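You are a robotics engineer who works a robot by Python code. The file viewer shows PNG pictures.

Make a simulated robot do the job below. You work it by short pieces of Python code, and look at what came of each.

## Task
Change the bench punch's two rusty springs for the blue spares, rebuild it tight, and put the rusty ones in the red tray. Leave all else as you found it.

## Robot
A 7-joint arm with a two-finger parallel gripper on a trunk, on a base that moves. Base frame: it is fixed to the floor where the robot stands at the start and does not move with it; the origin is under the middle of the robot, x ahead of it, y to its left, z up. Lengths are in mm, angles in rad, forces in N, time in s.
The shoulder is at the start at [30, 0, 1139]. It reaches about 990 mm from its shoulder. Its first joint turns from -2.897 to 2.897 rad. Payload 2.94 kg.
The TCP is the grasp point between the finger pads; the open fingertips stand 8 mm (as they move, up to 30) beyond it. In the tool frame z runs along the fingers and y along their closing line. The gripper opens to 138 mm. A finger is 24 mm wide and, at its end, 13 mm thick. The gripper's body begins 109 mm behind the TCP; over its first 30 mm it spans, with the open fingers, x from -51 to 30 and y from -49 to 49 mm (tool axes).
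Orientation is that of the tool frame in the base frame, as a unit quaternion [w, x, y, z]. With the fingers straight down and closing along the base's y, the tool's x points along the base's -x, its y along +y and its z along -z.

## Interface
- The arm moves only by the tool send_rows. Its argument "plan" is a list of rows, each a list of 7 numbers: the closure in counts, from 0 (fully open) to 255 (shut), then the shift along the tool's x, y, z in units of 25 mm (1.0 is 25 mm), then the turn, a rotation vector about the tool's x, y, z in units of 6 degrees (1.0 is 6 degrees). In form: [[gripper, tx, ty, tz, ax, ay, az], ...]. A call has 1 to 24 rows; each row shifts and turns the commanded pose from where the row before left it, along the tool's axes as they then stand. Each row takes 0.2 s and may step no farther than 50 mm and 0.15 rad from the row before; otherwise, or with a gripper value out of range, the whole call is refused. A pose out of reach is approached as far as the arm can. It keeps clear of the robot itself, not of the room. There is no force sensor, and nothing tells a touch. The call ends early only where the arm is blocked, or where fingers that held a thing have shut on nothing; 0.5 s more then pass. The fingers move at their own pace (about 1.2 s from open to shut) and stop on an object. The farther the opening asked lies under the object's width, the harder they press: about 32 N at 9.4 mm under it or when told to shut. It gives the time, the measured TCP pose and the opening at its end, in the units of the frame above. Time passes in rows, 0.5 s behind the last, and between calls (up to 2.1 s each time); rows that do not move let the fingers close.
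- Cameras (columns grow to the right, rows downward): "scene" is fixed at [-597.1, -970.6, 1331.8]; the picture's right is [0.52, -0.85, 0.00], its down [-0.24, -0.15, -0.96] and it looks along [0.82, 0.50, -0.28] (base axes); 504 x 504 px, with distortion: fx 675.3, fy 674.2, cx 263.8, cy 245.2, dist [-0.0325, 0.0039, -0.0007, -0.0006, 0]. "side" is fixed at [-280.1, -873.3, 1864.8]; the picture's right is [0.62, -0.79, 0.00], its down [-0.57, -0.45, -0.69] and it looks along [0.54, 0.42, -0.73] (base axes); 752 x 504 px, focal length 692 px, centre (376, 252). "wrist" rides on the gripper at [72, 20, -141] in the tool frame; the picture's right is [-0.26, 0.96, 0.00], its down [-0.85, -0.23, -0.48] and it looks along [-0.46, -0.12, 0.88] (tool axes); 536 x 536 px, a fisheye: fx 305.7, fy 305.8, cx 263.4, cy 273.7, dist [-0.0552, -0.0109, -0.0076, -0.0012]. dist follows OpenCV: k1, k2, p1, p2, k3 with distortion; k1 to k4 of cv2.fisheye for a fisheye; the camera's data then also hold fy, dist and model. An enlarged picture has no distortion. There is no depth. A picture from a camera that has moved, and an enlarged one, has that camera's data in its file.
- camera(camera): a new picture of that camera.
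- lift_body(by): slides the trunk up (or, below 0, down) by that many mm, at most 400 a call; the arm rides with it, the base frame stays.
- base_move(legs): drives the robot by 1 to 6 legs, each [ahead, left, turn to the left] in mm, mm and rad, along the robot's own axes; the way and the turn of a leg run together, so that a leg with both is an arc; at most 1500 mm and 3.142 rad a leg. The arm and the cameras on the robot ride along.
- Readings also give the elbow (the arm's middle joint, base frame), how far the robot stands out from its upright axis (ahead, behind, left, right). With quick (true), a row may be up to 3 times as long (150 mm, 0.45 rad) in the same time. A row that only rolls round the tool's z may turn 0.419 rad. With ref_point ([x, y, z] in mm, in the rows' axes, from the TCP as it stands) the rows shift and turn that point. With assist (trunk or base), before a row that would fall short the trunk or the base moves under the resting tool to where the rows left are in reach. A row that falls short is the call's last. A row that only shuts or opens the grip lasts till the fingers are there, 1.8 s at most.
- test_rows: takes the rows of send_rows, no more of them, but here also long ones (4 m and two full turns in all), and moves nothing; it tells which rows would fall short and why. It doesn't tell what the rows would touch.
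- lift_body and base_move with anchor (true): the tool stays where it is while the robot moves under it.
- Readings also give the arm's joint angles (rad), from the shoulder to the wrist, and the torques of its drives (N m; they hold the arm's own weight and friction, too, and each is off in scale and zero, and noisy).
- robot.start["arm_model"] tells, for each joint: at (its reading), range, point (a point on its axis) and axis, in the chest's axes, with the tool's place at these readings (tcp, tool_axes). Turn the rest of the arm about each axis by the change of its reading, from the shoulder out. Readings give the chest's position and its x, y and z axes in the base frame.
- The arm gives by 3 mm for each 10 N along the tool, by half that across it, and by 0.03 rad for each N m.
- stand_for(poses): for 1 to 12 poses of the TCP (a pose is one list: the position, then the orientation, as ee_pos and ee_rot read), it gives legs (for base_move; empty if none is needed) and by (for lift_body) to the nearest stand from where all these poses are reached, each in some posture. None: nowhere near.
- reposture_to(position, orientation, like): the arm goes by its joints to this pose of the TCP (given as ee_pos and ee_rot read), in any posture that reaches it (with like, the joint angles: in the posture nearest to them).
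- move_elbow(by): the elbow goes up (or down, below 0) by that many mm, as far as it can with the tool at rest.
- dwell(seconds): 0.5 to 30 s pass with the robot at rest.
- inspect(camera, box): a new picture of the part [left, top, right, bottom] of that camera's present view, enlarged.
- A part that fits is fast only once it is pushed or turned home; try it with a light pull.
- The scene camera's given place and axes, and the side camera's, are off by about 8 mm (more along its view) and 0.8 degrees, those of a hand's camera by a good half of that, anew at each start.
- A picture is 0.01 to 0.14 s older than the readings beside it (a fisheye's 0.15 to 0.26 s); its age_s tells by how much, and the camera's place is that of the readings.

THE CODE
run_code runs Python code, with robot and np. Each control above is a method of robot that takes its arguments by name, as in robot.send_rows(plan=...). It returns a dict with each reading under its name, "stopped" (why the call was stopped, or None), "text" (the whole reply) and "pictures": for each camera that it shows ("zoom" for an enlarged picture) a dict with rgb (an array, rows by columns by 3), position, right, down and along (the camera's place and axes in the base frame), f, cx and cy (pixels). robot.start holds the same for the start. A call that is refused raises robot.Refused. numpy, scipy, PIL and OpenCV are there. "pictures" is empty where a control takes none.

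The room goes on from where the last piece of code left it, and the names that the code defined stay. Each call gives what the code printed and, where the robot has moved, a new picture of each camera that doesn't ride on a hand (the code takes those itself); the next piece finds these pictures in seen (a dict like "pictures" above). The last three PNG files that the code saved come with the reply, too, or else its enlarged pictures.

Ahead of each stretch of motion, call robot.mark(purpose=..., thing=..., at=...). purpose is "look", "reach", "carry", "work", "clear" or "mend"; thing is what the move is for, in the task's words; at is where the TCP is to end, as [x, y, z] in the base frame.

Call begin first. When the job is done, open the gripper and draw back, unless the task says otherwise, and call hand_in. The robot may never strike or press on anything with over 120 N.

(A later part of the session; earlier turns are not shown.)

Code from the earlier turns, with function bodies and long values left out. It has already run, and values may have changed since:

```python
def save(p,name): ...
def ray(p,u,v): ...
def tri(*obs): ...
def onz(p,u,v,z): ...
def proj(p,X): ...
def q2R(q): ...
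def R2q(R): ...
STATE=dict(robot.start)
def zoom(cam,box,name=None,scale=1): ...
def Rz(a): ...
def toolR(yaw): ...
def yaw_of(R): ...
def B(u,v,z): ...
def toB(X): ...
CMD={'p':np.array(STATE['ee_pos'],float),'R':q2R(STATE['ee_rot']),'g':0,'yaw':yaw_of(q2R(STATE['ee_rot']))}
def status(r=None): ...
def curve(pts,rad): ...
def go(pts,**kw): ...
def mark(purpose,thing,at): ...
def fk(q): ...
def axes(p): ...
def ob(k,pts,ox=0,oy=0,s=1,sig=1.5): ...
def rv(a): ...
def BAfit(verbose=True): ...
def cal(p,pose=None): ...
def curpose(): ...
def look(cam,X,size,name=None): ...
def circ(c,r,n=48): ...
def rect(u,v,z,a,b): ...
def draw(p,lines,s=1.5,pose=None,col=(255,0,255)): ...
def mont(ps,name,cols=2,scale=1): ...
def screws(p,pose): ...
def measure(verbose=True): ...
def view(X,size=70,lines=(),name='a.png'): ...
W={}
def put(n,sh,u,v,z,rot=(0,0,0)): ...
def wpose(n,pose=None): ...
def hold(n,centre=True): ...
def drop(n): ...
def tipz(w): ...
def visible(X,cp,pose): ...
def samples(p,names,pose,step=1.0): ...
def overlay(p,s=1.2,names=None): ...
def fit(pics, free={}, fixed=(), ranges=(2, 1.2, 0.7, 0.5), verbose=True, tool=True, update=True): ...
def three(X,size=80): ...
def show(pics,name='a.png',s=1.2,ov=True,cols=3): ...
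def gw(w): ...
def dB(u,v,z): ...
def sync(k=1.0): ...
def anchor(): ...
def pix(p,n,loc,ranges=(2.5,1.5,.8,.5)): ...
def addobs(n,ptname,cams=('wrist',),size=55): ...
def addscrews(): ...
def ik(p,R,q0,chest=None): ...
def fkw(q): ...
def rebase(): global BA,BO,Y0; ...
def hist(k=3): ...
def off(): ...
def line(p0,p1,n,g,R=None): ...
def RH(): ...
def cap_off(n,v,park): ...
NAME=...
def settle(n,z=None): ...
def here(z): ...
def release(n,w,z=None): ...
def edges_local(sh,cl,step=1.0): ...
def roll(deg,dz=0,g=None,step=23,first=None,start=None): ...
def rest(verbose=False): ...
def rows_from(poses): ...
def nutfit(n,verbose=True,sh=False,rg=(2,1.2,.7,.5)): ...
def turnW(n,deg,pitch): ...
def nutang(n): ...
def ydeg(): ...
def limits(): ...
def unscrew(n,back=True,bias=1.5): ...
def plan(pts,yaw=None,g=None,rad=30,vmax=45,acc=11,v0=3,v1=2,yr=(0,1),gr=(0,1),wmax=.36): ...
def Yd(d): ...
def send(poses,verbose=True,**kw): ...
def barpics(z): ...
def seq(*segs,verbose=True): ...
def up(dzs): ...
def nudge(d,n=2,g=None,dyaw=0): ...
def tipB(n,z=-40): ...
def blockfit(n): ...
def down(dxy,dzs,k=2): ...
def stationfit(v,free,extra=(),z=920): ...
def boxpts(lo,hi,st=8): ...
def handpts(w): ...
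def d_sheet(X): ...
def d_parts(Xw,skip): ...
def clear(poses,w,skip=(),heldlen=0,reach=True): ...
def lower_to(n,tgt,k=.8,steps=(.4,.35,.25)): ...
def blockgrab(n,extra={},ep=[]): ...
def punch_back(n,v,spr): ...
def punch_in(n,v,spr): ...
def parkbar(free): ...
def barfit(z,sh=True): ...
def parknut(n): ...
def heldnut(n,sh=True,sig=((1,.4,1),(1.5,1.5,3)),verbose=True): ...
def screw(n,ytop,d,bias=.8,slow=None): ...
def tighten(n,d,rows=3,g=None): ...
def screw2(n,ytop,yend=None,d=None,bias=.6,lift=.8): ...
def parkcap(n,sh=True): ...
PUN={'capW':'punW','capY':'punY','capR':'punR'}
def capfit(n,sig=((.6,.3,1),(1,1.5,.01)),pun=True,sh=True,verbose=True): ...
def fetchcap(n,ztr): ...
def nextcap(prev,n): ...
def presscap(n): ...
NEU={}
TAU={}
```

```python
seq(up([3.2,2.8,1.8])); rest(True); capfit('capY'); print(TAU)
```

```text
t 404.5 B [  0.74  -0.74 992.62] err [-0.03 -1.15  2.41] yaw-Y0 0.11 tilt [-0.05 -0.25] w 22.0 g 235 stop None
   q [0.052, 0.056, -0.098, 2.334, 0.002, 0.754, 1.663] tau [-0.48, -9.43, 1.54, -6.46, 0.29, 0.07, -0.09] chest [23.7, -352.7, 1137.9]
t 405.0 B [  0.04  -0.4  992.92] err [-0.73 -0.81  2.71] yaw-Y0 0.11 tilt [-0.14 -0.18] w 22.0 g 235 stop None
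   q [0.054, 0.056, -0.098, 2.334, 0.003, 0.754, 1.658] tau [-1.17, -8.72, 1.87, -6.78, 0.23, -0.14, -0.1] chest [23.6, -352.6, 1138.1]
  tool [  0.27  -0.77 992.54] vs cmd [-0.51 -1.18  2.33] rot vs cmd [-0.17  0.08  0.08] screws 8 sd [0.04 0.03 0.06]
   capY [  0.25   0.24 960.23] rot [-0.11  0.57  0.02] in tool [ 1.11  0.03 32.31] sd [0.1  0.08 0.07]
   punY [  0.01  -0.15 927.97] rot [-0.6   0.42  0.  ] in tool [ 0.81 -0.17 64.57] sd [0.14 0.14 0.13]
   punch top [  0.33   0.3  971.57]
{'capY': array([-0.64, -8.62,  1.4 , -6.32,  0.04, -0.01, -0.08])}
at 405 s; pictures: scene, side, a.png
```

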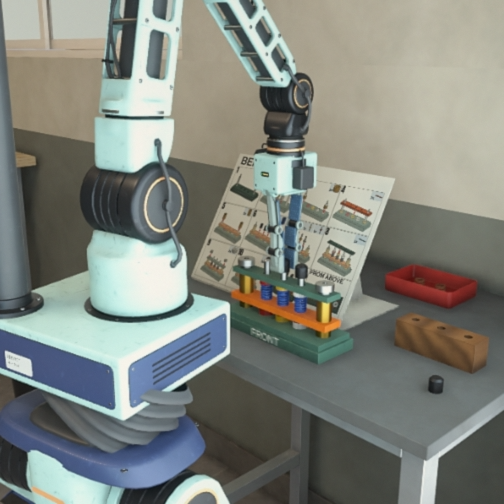

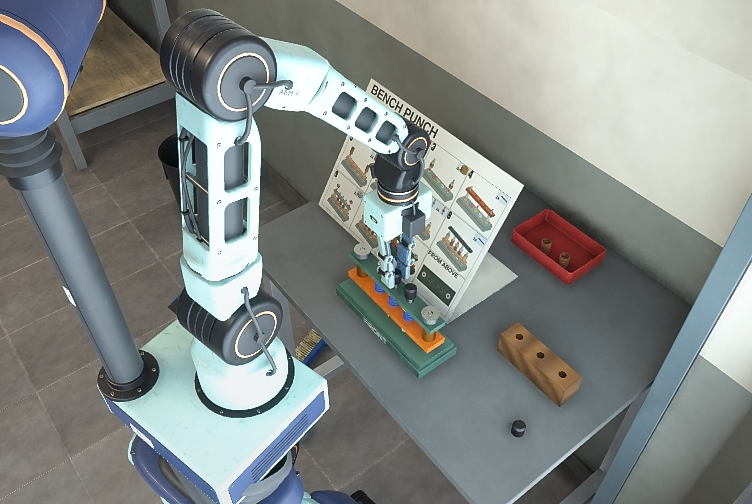

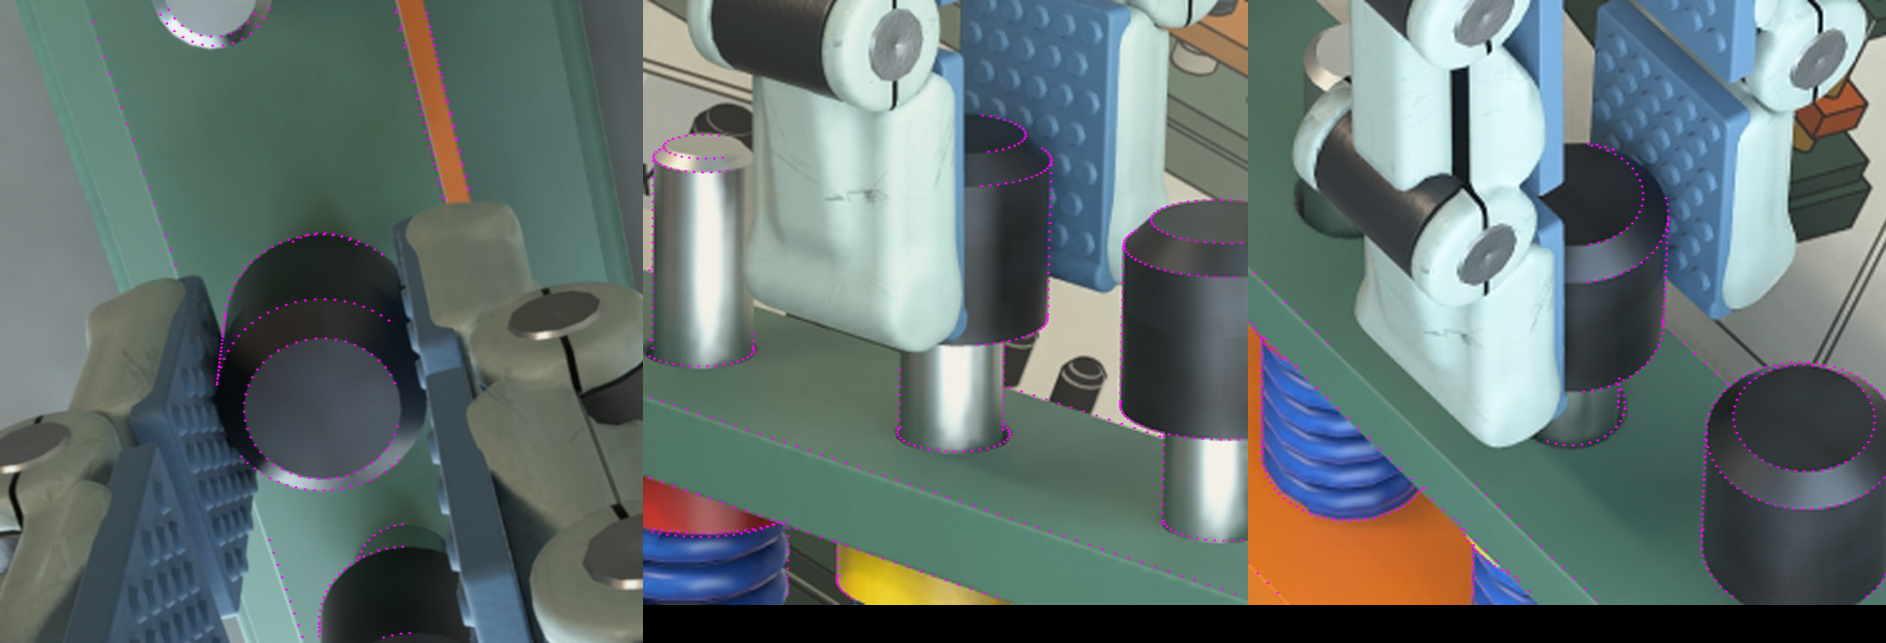

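```python
nextcap('capY','capR'); fetchcap('capR',1030)
```

```text
(8.5, 'capY')
t 409.5 B [  17.37 -302.44  880.12] err [-1.5   0.78  4.12] yaw-Y0 0.11 tilt [-0.07 -0.09] w 40.0 g 180 stop None
   q [0.641, 0.572, -0.344, 2.035, 0.33, 0.586, 0.606] tau [-0.52, -14.97, 0.15, -4.68, 0.1, -0.1, -0.13] chest [23.6, -352.5, 1138.1]
  tool [  18.   -302.27  879.14] vs cmd [-0.87  0.95  3.14] rot vs cmd [-0.18  0.11  0.1 ] screws 8 sd [0.23 0.19 0.1 ]
   capY [  0.33   0.12 959.58] rot [-0.01  0.13  0.02] in tool [302.16 -17.3  -81.35] sd [0.1  0.1  0.07]
   punY [  0.09  -0.16 927.38] rot [-0.46  0.49  0.  ] in tool [301.99 -17.48 -49.15] sd [0.14 0.14 0.13]
  tool [  17.82 -302.61  878.99] vs cmd [-1.05  0.61  2.99] rot vs cmd [-0.26  0.21 -0.11] screws 8 sd [0.05 0.04 0.05]
   capR [  18.7  -303.12  839.9 ] rot [ 0.    0.   -0.13] in tool [-0.33  1.03 39.09] sd [0.06 0.05 0.04]
  tool [  17.84 -304.51  873.18] vs cmd [-1.56 -0.98  3.97] rot vs cmd [-0.22  0.22 -0.07] screws 8 sd [0.05 0.04 0.05]
   capR [  18.63 -303.17  839.93] rot [-0.    0.   -0.13] in tool [ 1.47  0.91 33.24] sd [0.06 0.05 0.04]
t 412.0 B [  18.26 -304.8   872.92] err [-1.14 -1.27  3.71] yaw-Y0 0.11 tilt [-0.07 -0.09] w 22.1 g 235 stop None
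   q [0.649, 0.588, -0.335, 2.032, 0.339, 0.574, 0.595] tau [-0.62, -15.68, -0.17, -4.83, 0.07, -0.03, -0.09] chest [23.6, -352.5, 1138.1]
(14.3, 'capW')
t 416.1 B [   0.19   41.03 1010.62] err [-0.53 -0.69  2.12] yaw-Y0 0.11 tilt [-0.07 -0.09] w 22.1 g 235 stop None
   q [-0.054, 0.035, -0.079, 2.288, 0.0, 0.82, 1.789] tau [-0.92, -8.65, 1.29, -6.28, 0.0, -0.14, -0.04] chest [23.6, -352.5, 1138.1]
  tool [   1.11   40.92 1011.01] vs cmd [ 0.39 -0.8   2.51] rot vs cmd [-0.2   0.08  0.15] screws 8 sd [0.04 0.04 0.06]
   capR [  1.15  42.25 978.78] rot [-0.04 -0.05  0.09] in tool [ 1.44  0.09 32.22] sd [0.11 0.08 0.08]
   punR [  0.63  41.56 927.41] rot [-0.31  0.2   0.01] in tool [ 0.94 -0.36 83.59] sd [0.13 0.15 0.12]
   punch top [  0.78  41.79 971.01]
at 417 s; pictures: scene, side, a.png
```

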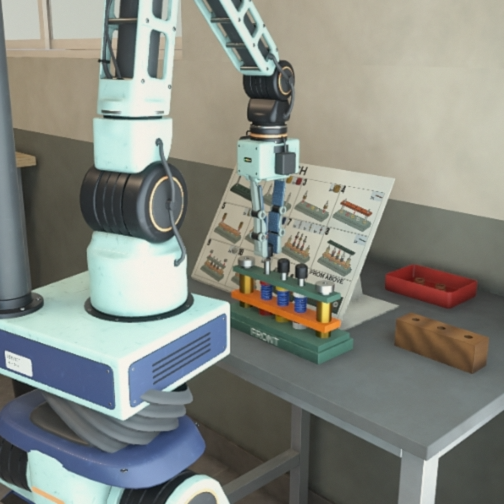

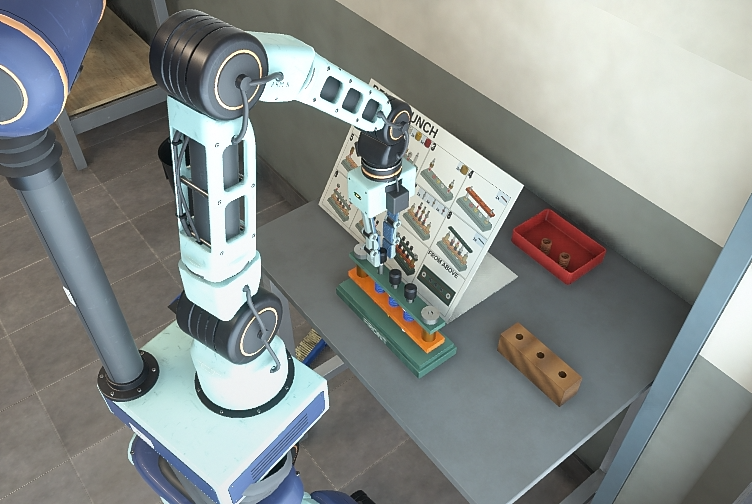

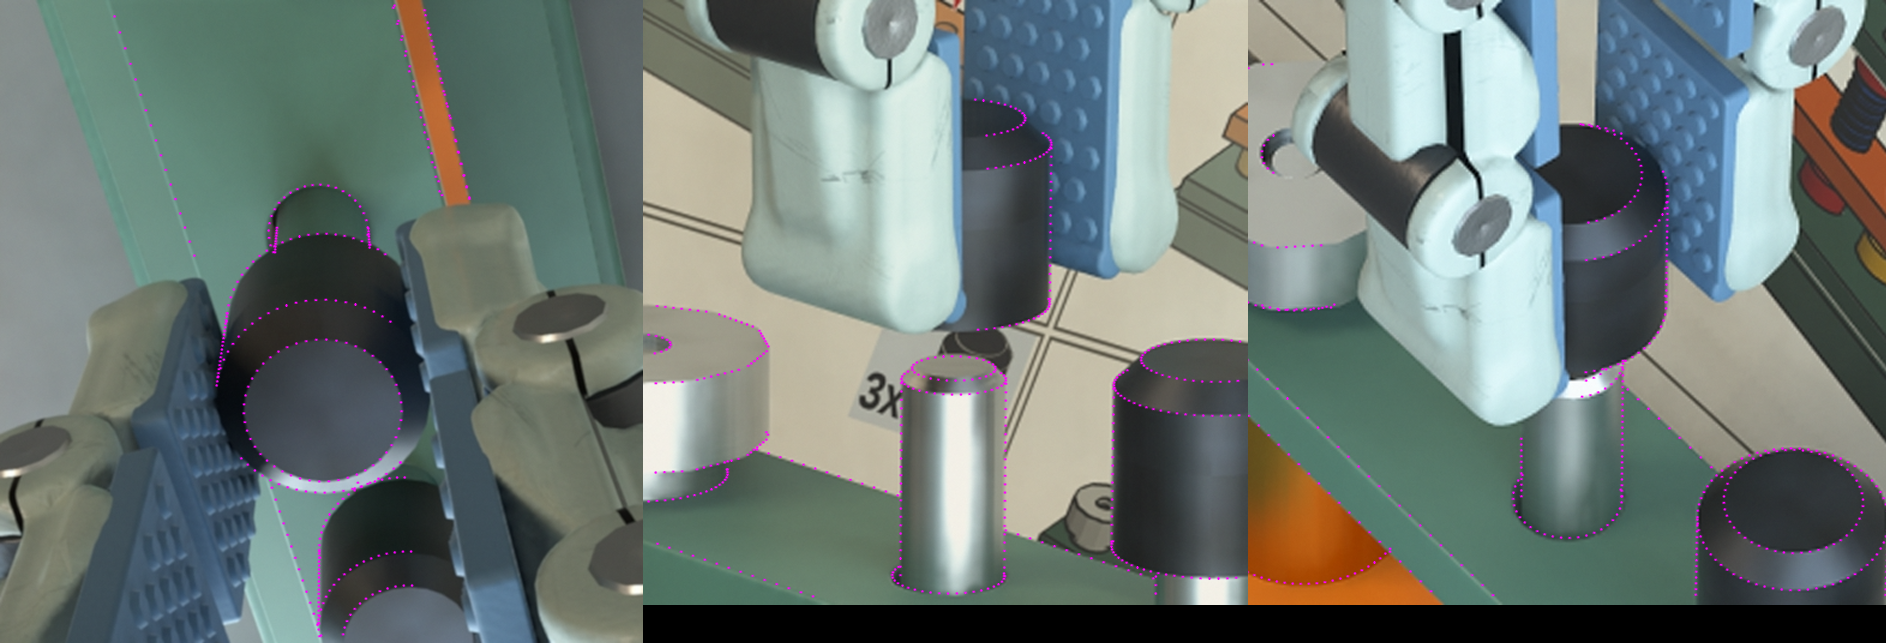

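```python
presscap('capR'); print(TAU)
```

```text
lag 1.7793772622071629
t 418.7 B [  0.38  40.25 992.72] err [ 0.01 -1.13  9.  ] yaw-Y0 0.11 tilt [ 0.02 -0.16] w 22.1 g 235 stop None
   q [-0.052, 0.075, -0.079, 2.314, 0.005, 0.754, 1.784] tau [-0.86, -4.05, 1.53, -3.37, 0.15, -0.63, -0.09] chest [22.9, -352.9, 1140.0]
  tool [  0.47  40.29 991.8 ] vs cmd [ 0.09 -1.09  8.08] rot vs cmd [-0.18  0.    0.14] screws 8 sd [0.04 0.04 0.06]
   capR [  0.54  41.6  959.6 ] rot [-0.01  0.25  0.08] in tool [ 1.41  0.08 32.19] sd [0.1  0.09 0.08]
   punR [  0.61  41.57 927.29] rot [-0.29  0.14  0.01] in tool [ 1.48  0.15 64.51] sd [0.13 0.14 0.13]
   punch top [  0.72  41.79 970.89]
{'capY': array([-0.64, -8.62,  1.4 , -6.32,  0.04, -0.01, -0.08]), 'capR': array([-0.71, -9.06,  1.1 , -6.43,  0.07,  0.01, -0.12])}
at 419 s; pictures: scene, side, a.png
```

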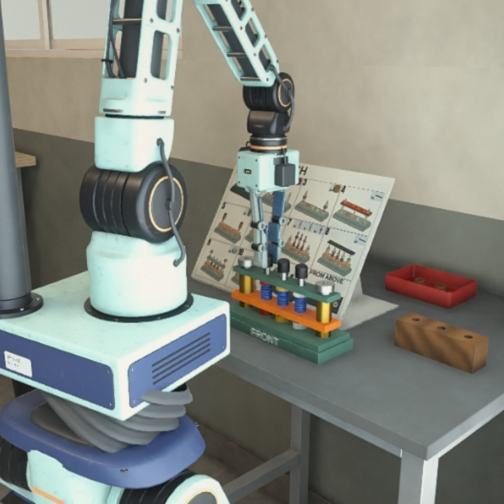

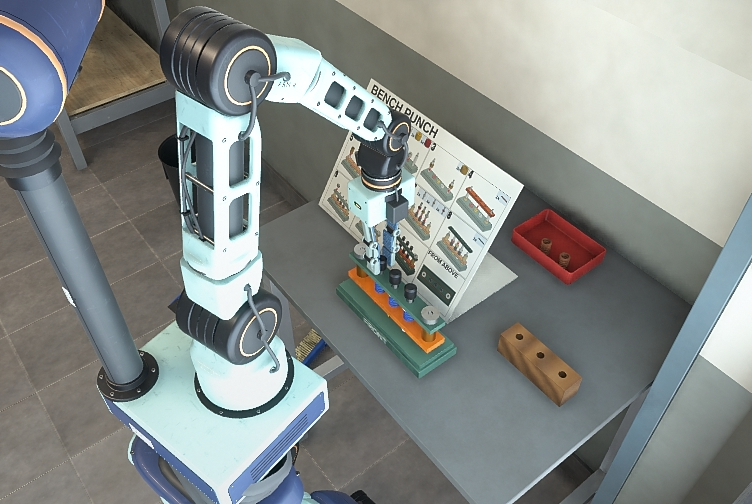

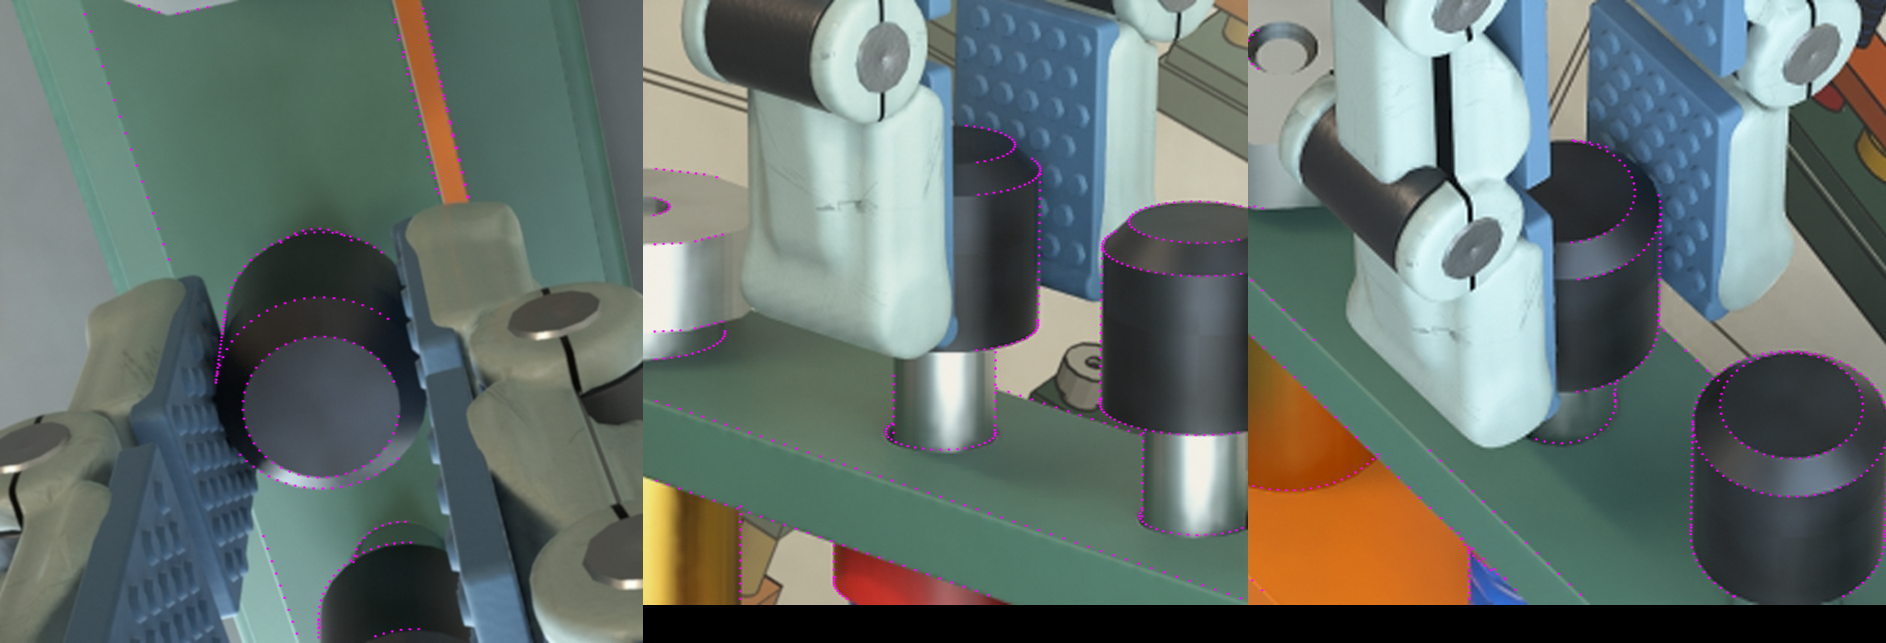

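```python
seq(up([3.2,2.8,1.7])); rest(True); capfit('capR');
```

```text
t 420.1 B [ -0.9   40.86 992.52] err [-1.27 -0.52  1.1 ] yaw-Y0 0.11 tilt [-0.07 -0.09] w 22.1 g 235 stop None
   q [-0.054, 0.072, -0.079, 2.314, 0.005, 0.759, 1.785] tau [-1.39, -10.04, 1.8, -6.04, -0.02, 0.0, -0.04] chest [24.0, -352.1, 1138.6]
t 420.6 B [ -1.12  40.91 992.52] err [-1.49 -0.47  1.1 ] yaw-Y0 0.11 tilt [-0.07 -0.09] w 22.1 g 235 stop None
   q [-0.054, 0.07, -0.079, 2.316, 0.005, 0.757, 1.785] tau [-0.64, -10.29, 1.35, -6.65, 0.09, -0.1, -0.13] chest [24.0, -352.1, 1138.7]
  tool [ -0.25  40.67 992.47] vs cmd [-0.62 -0.7   1.05] rot vs cmd [-0.2   0.08  0.14] screws 8 sd [0.04 0.04 0.06]
   capR [ -0.28  42.   960.32] rot [-0.04  0.51  0.08] in tool [ 1.44  0.02 32.14] sd [0.1  0.08 0.08]
   punR [  0.13  41.98 927.86] rot [-0.63 -0.18  0.01] in tool [ 1.53  0.48 64.6 ] sd [0.14 0.15 0.13]
   punch top [ -0.    42.46 971.46]
at 421 s; pictures: scene, side, a.png
```

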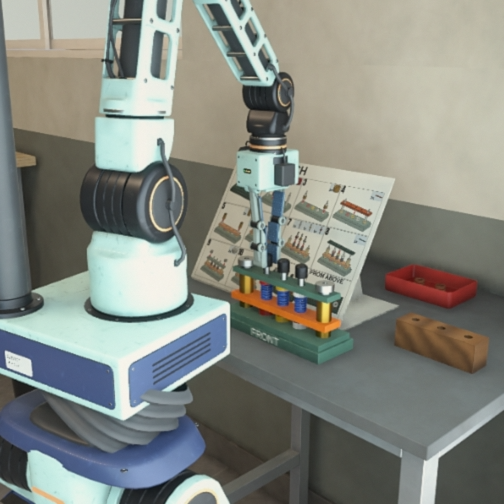

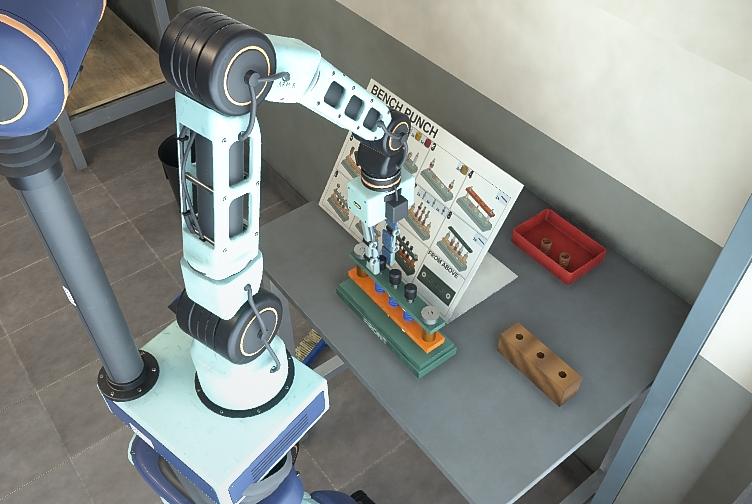

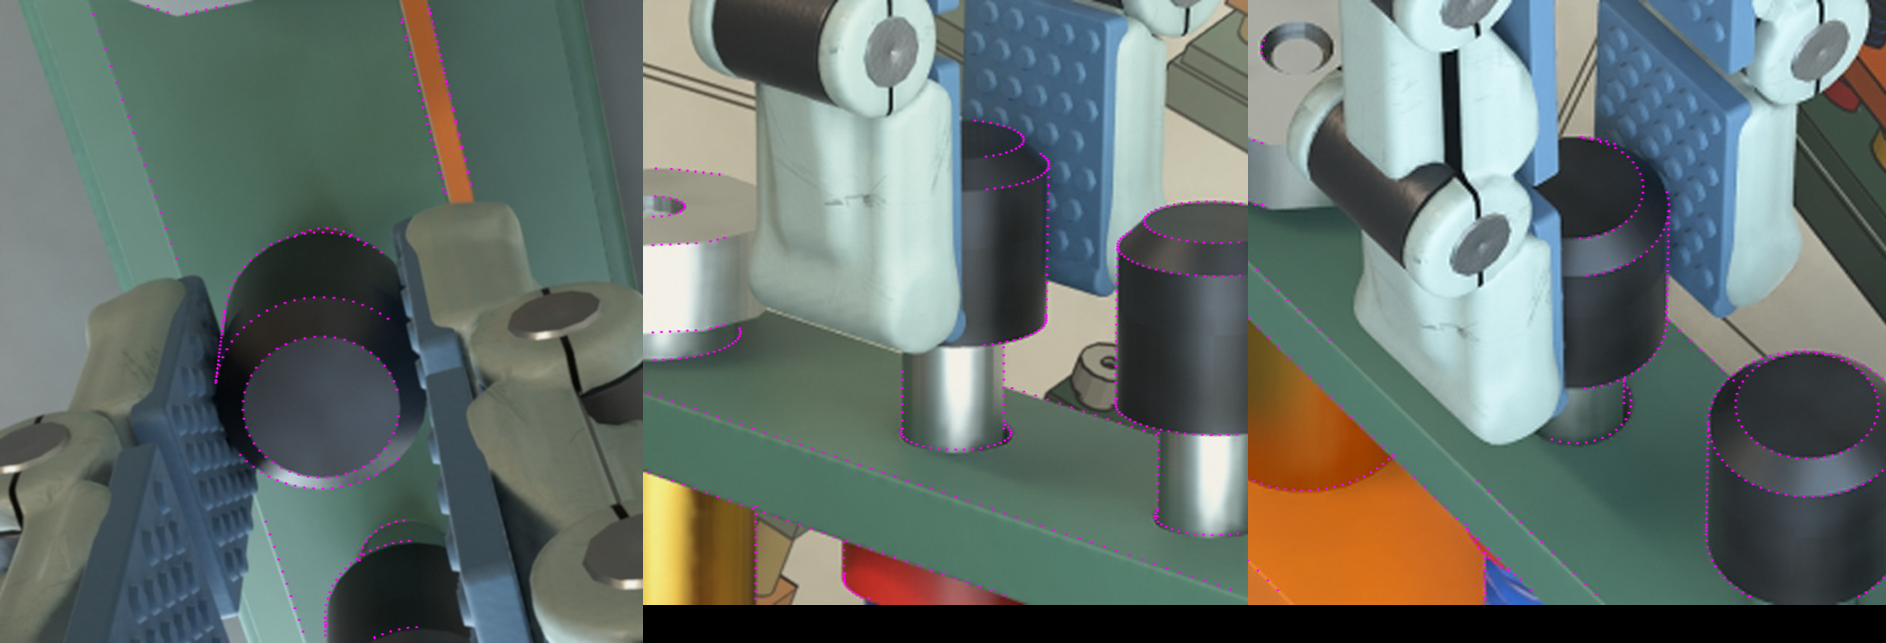

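```python
settle('capR',959.6); W['punR']['p'][2]=927.0
pts=[here(1060),B(-10,25,1130)];kw=dict(rad=[30],g=gw(90),gr=(.35,1))
ps,yy=plan(pts,**kw); clear(ps[4:],90,reach=False); r=robot.test_rows(plan=rows_from(ps)); print(r['text']); assert 'every row' in r['text']
mark('clear','bench punch',pts[-1])
seq(('grip',gw(42)),('go',pts,kw)); rest()
pics=[look('scene',B(0,v,945),90) for v in(75,0,-75)]+[look('side',B(0,v,950),100) for v in(70,-50)]+[look('wrist',B(0,50,960),150)]
fit(pics,free={**{n:((.5,.5,1),(.5,.5,.01)) for n in PUN},**{n:((.3,.3,1),(.01,.01,3)) for n in('nutL','nutR')},'bar':((.3,.3,.5),(.1,.1,.1)),**{n:((.2,.2,1),(.4,.4,.01)) for n in PUN.values()}},fixed=['orange'])
show([look('scene',B(0,0,910),260),look('side',B(0,0,910),260),look('wrist',B(0,0,950),300),look('side',B(358,-73,850),200),look('scene',B(358,-73,850),240),look('side',B(130,-240,860),220)],ov=False)
```

```text
rows 4 hand-sheet 126 arm-sheet 291 parts (89.7, 'capR') q end [-0.02 -0.17 -0.08  2.12 -0.01  1.19  1.76]
every row is in reach
t 423.3 B [ -11.87   24.69 1132.02] err [-1.87 -0.31  2.02] yaw-Y0 0.11 tilt [ 0.34 -0.12] w 90.4 g 88 stop None
   q [-0.035, -0.178, -0.091, 2.122, -0.019, 1.192, 1.766] tau [-1.02, -5.94, 1.82, -7.24, 0.05, 0.07, -0.09] chest [23.9, -352.1, 1138.7]
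  tool [ -11.28   24.08 1130.98] vs cmd [-1.28 -0.92  0.98] rot vs cmd [ 0.   -0.26  0.06] screws 8 sd [0.05 0.04 0.05]
   capW [ -0.07 -41.84 959.59] rot [-0.14  0.22  0.01] in tool [-65.94  10.36 171.43] sd [0.08 0.08 0.06]
   capY [  0.36   0.12 959.6 ] rot [-0.14  0.12  0.02] in tool [-23.98  10.84 171.42] sd [0.07 0.07 0.05]
   capR [ -0.12  42.06 959.58] rot [-0.22  0.09  0.08] in tool [ 17.96  10.39 171.45] sd [0.07 0.07 0.05]
   nutL [ -0.05  94.98 945.95] rot [ 0.07  0.07 11.36] in tool [ 70.88  10.45 185.08] sd [0.06 0.05 0.05]
   nutR [ -0.02 -94.89 946.  ] rot [  0.24   0.17 -17.98] in tool [-118.99   10.29  185.02] sd [0.07 0.09 0.07]
   bar [  0.29  -0.3  935.91] rot [-0.03  0.09  0.08] in tool [-24.4   10.65 195.12] sd [0.04 0.06 0.03]
   punW [ -0.15 -41.88 927.33] rot [-0.22  0.3  -0.08] in tool [-65.98  10.14 203.69] sd [0.13 0.14 0.12]
   punY [  0.11  -0.1  927.39] rot [-0.46  0.45  0.  ] in tool [-24.2   10.44 203.64] sd [0.14 0.14 0.12]
   punR [  0.05  42.05 927.27] rot [-0.48 -0.15  0.01] in tool [ 17.95  10.41 203.75] sd [0.11 0.14 0.11]
at 424 s; pictures: scene, side, a.png
```

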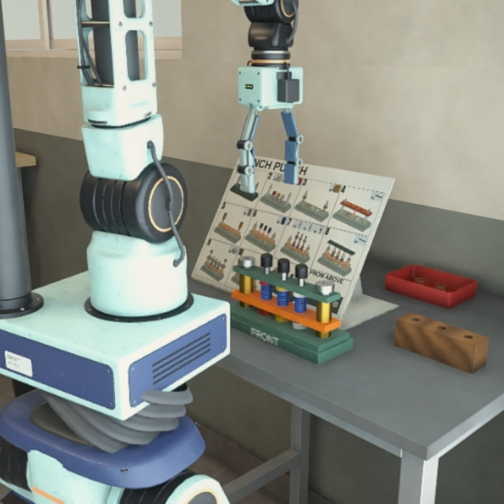

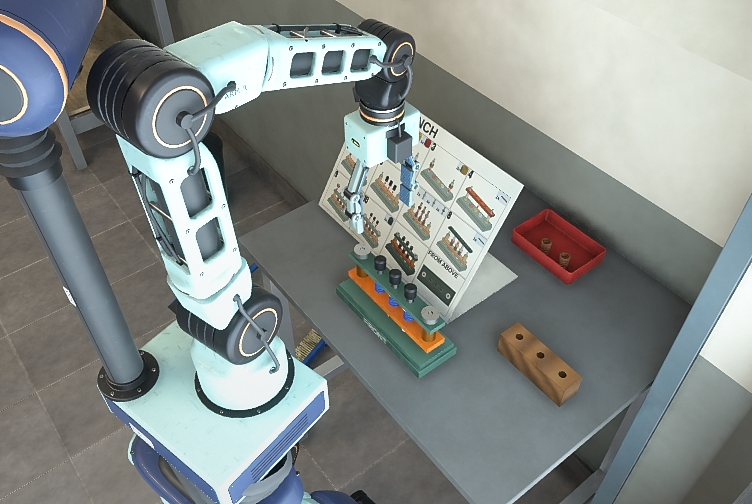

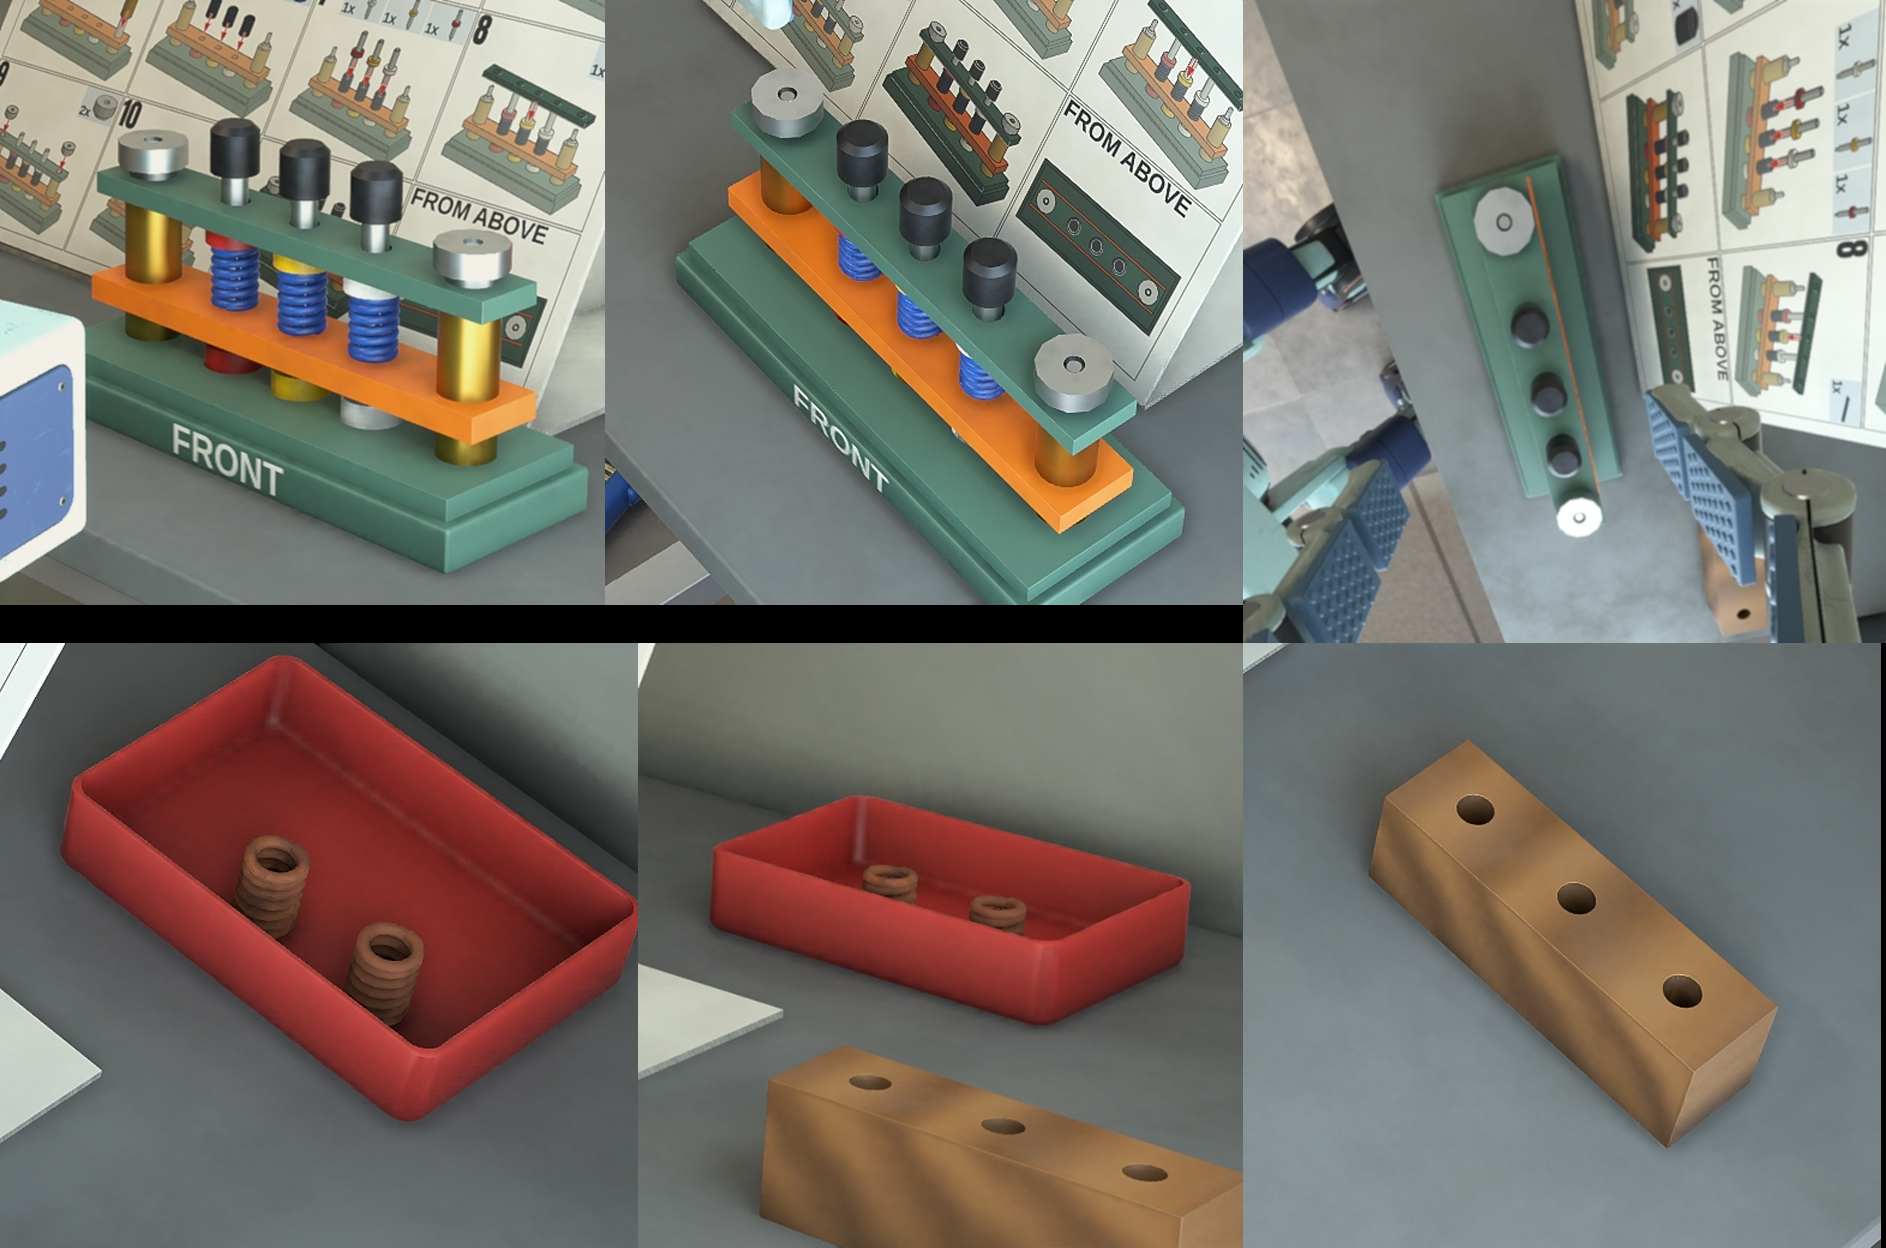

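```python
P0=robot.start['pictures']; ims=[]
for c in('scene','side'):
    a=P0[c]['rgb']; b=robot.camera(camera=c)['pictures'][c]['rgb']; ims+=[a,b]
mont(ims,'a.png',cols=2)
```

```text
at 424 s; pictures: a.png
```

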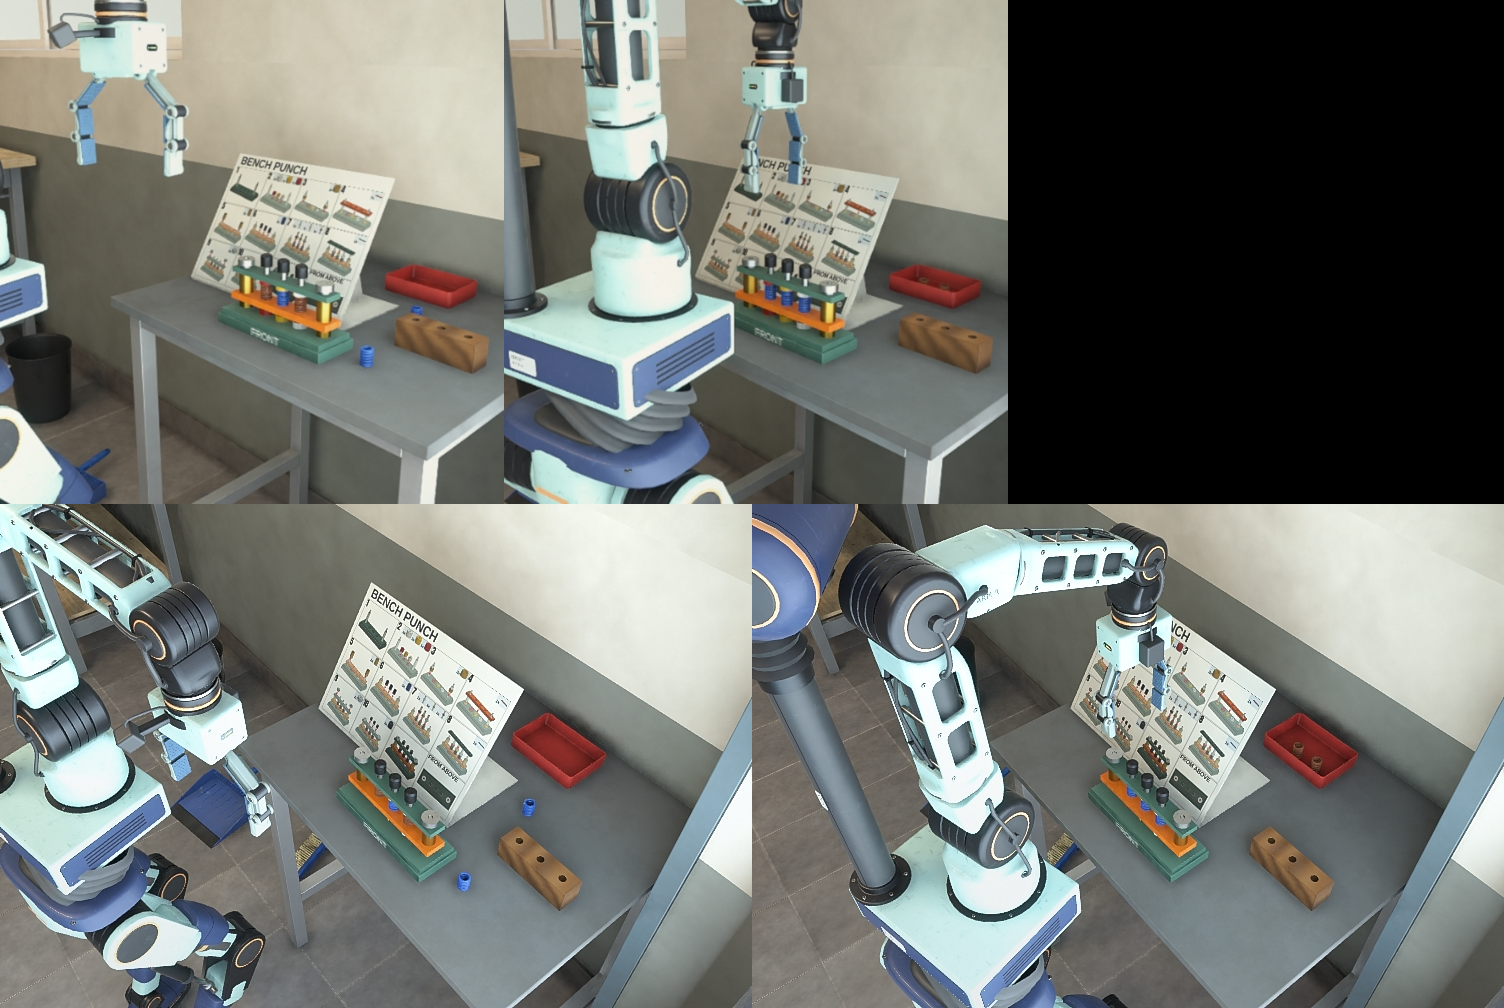

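Request:
hand_in()

```text
Handed in.
```

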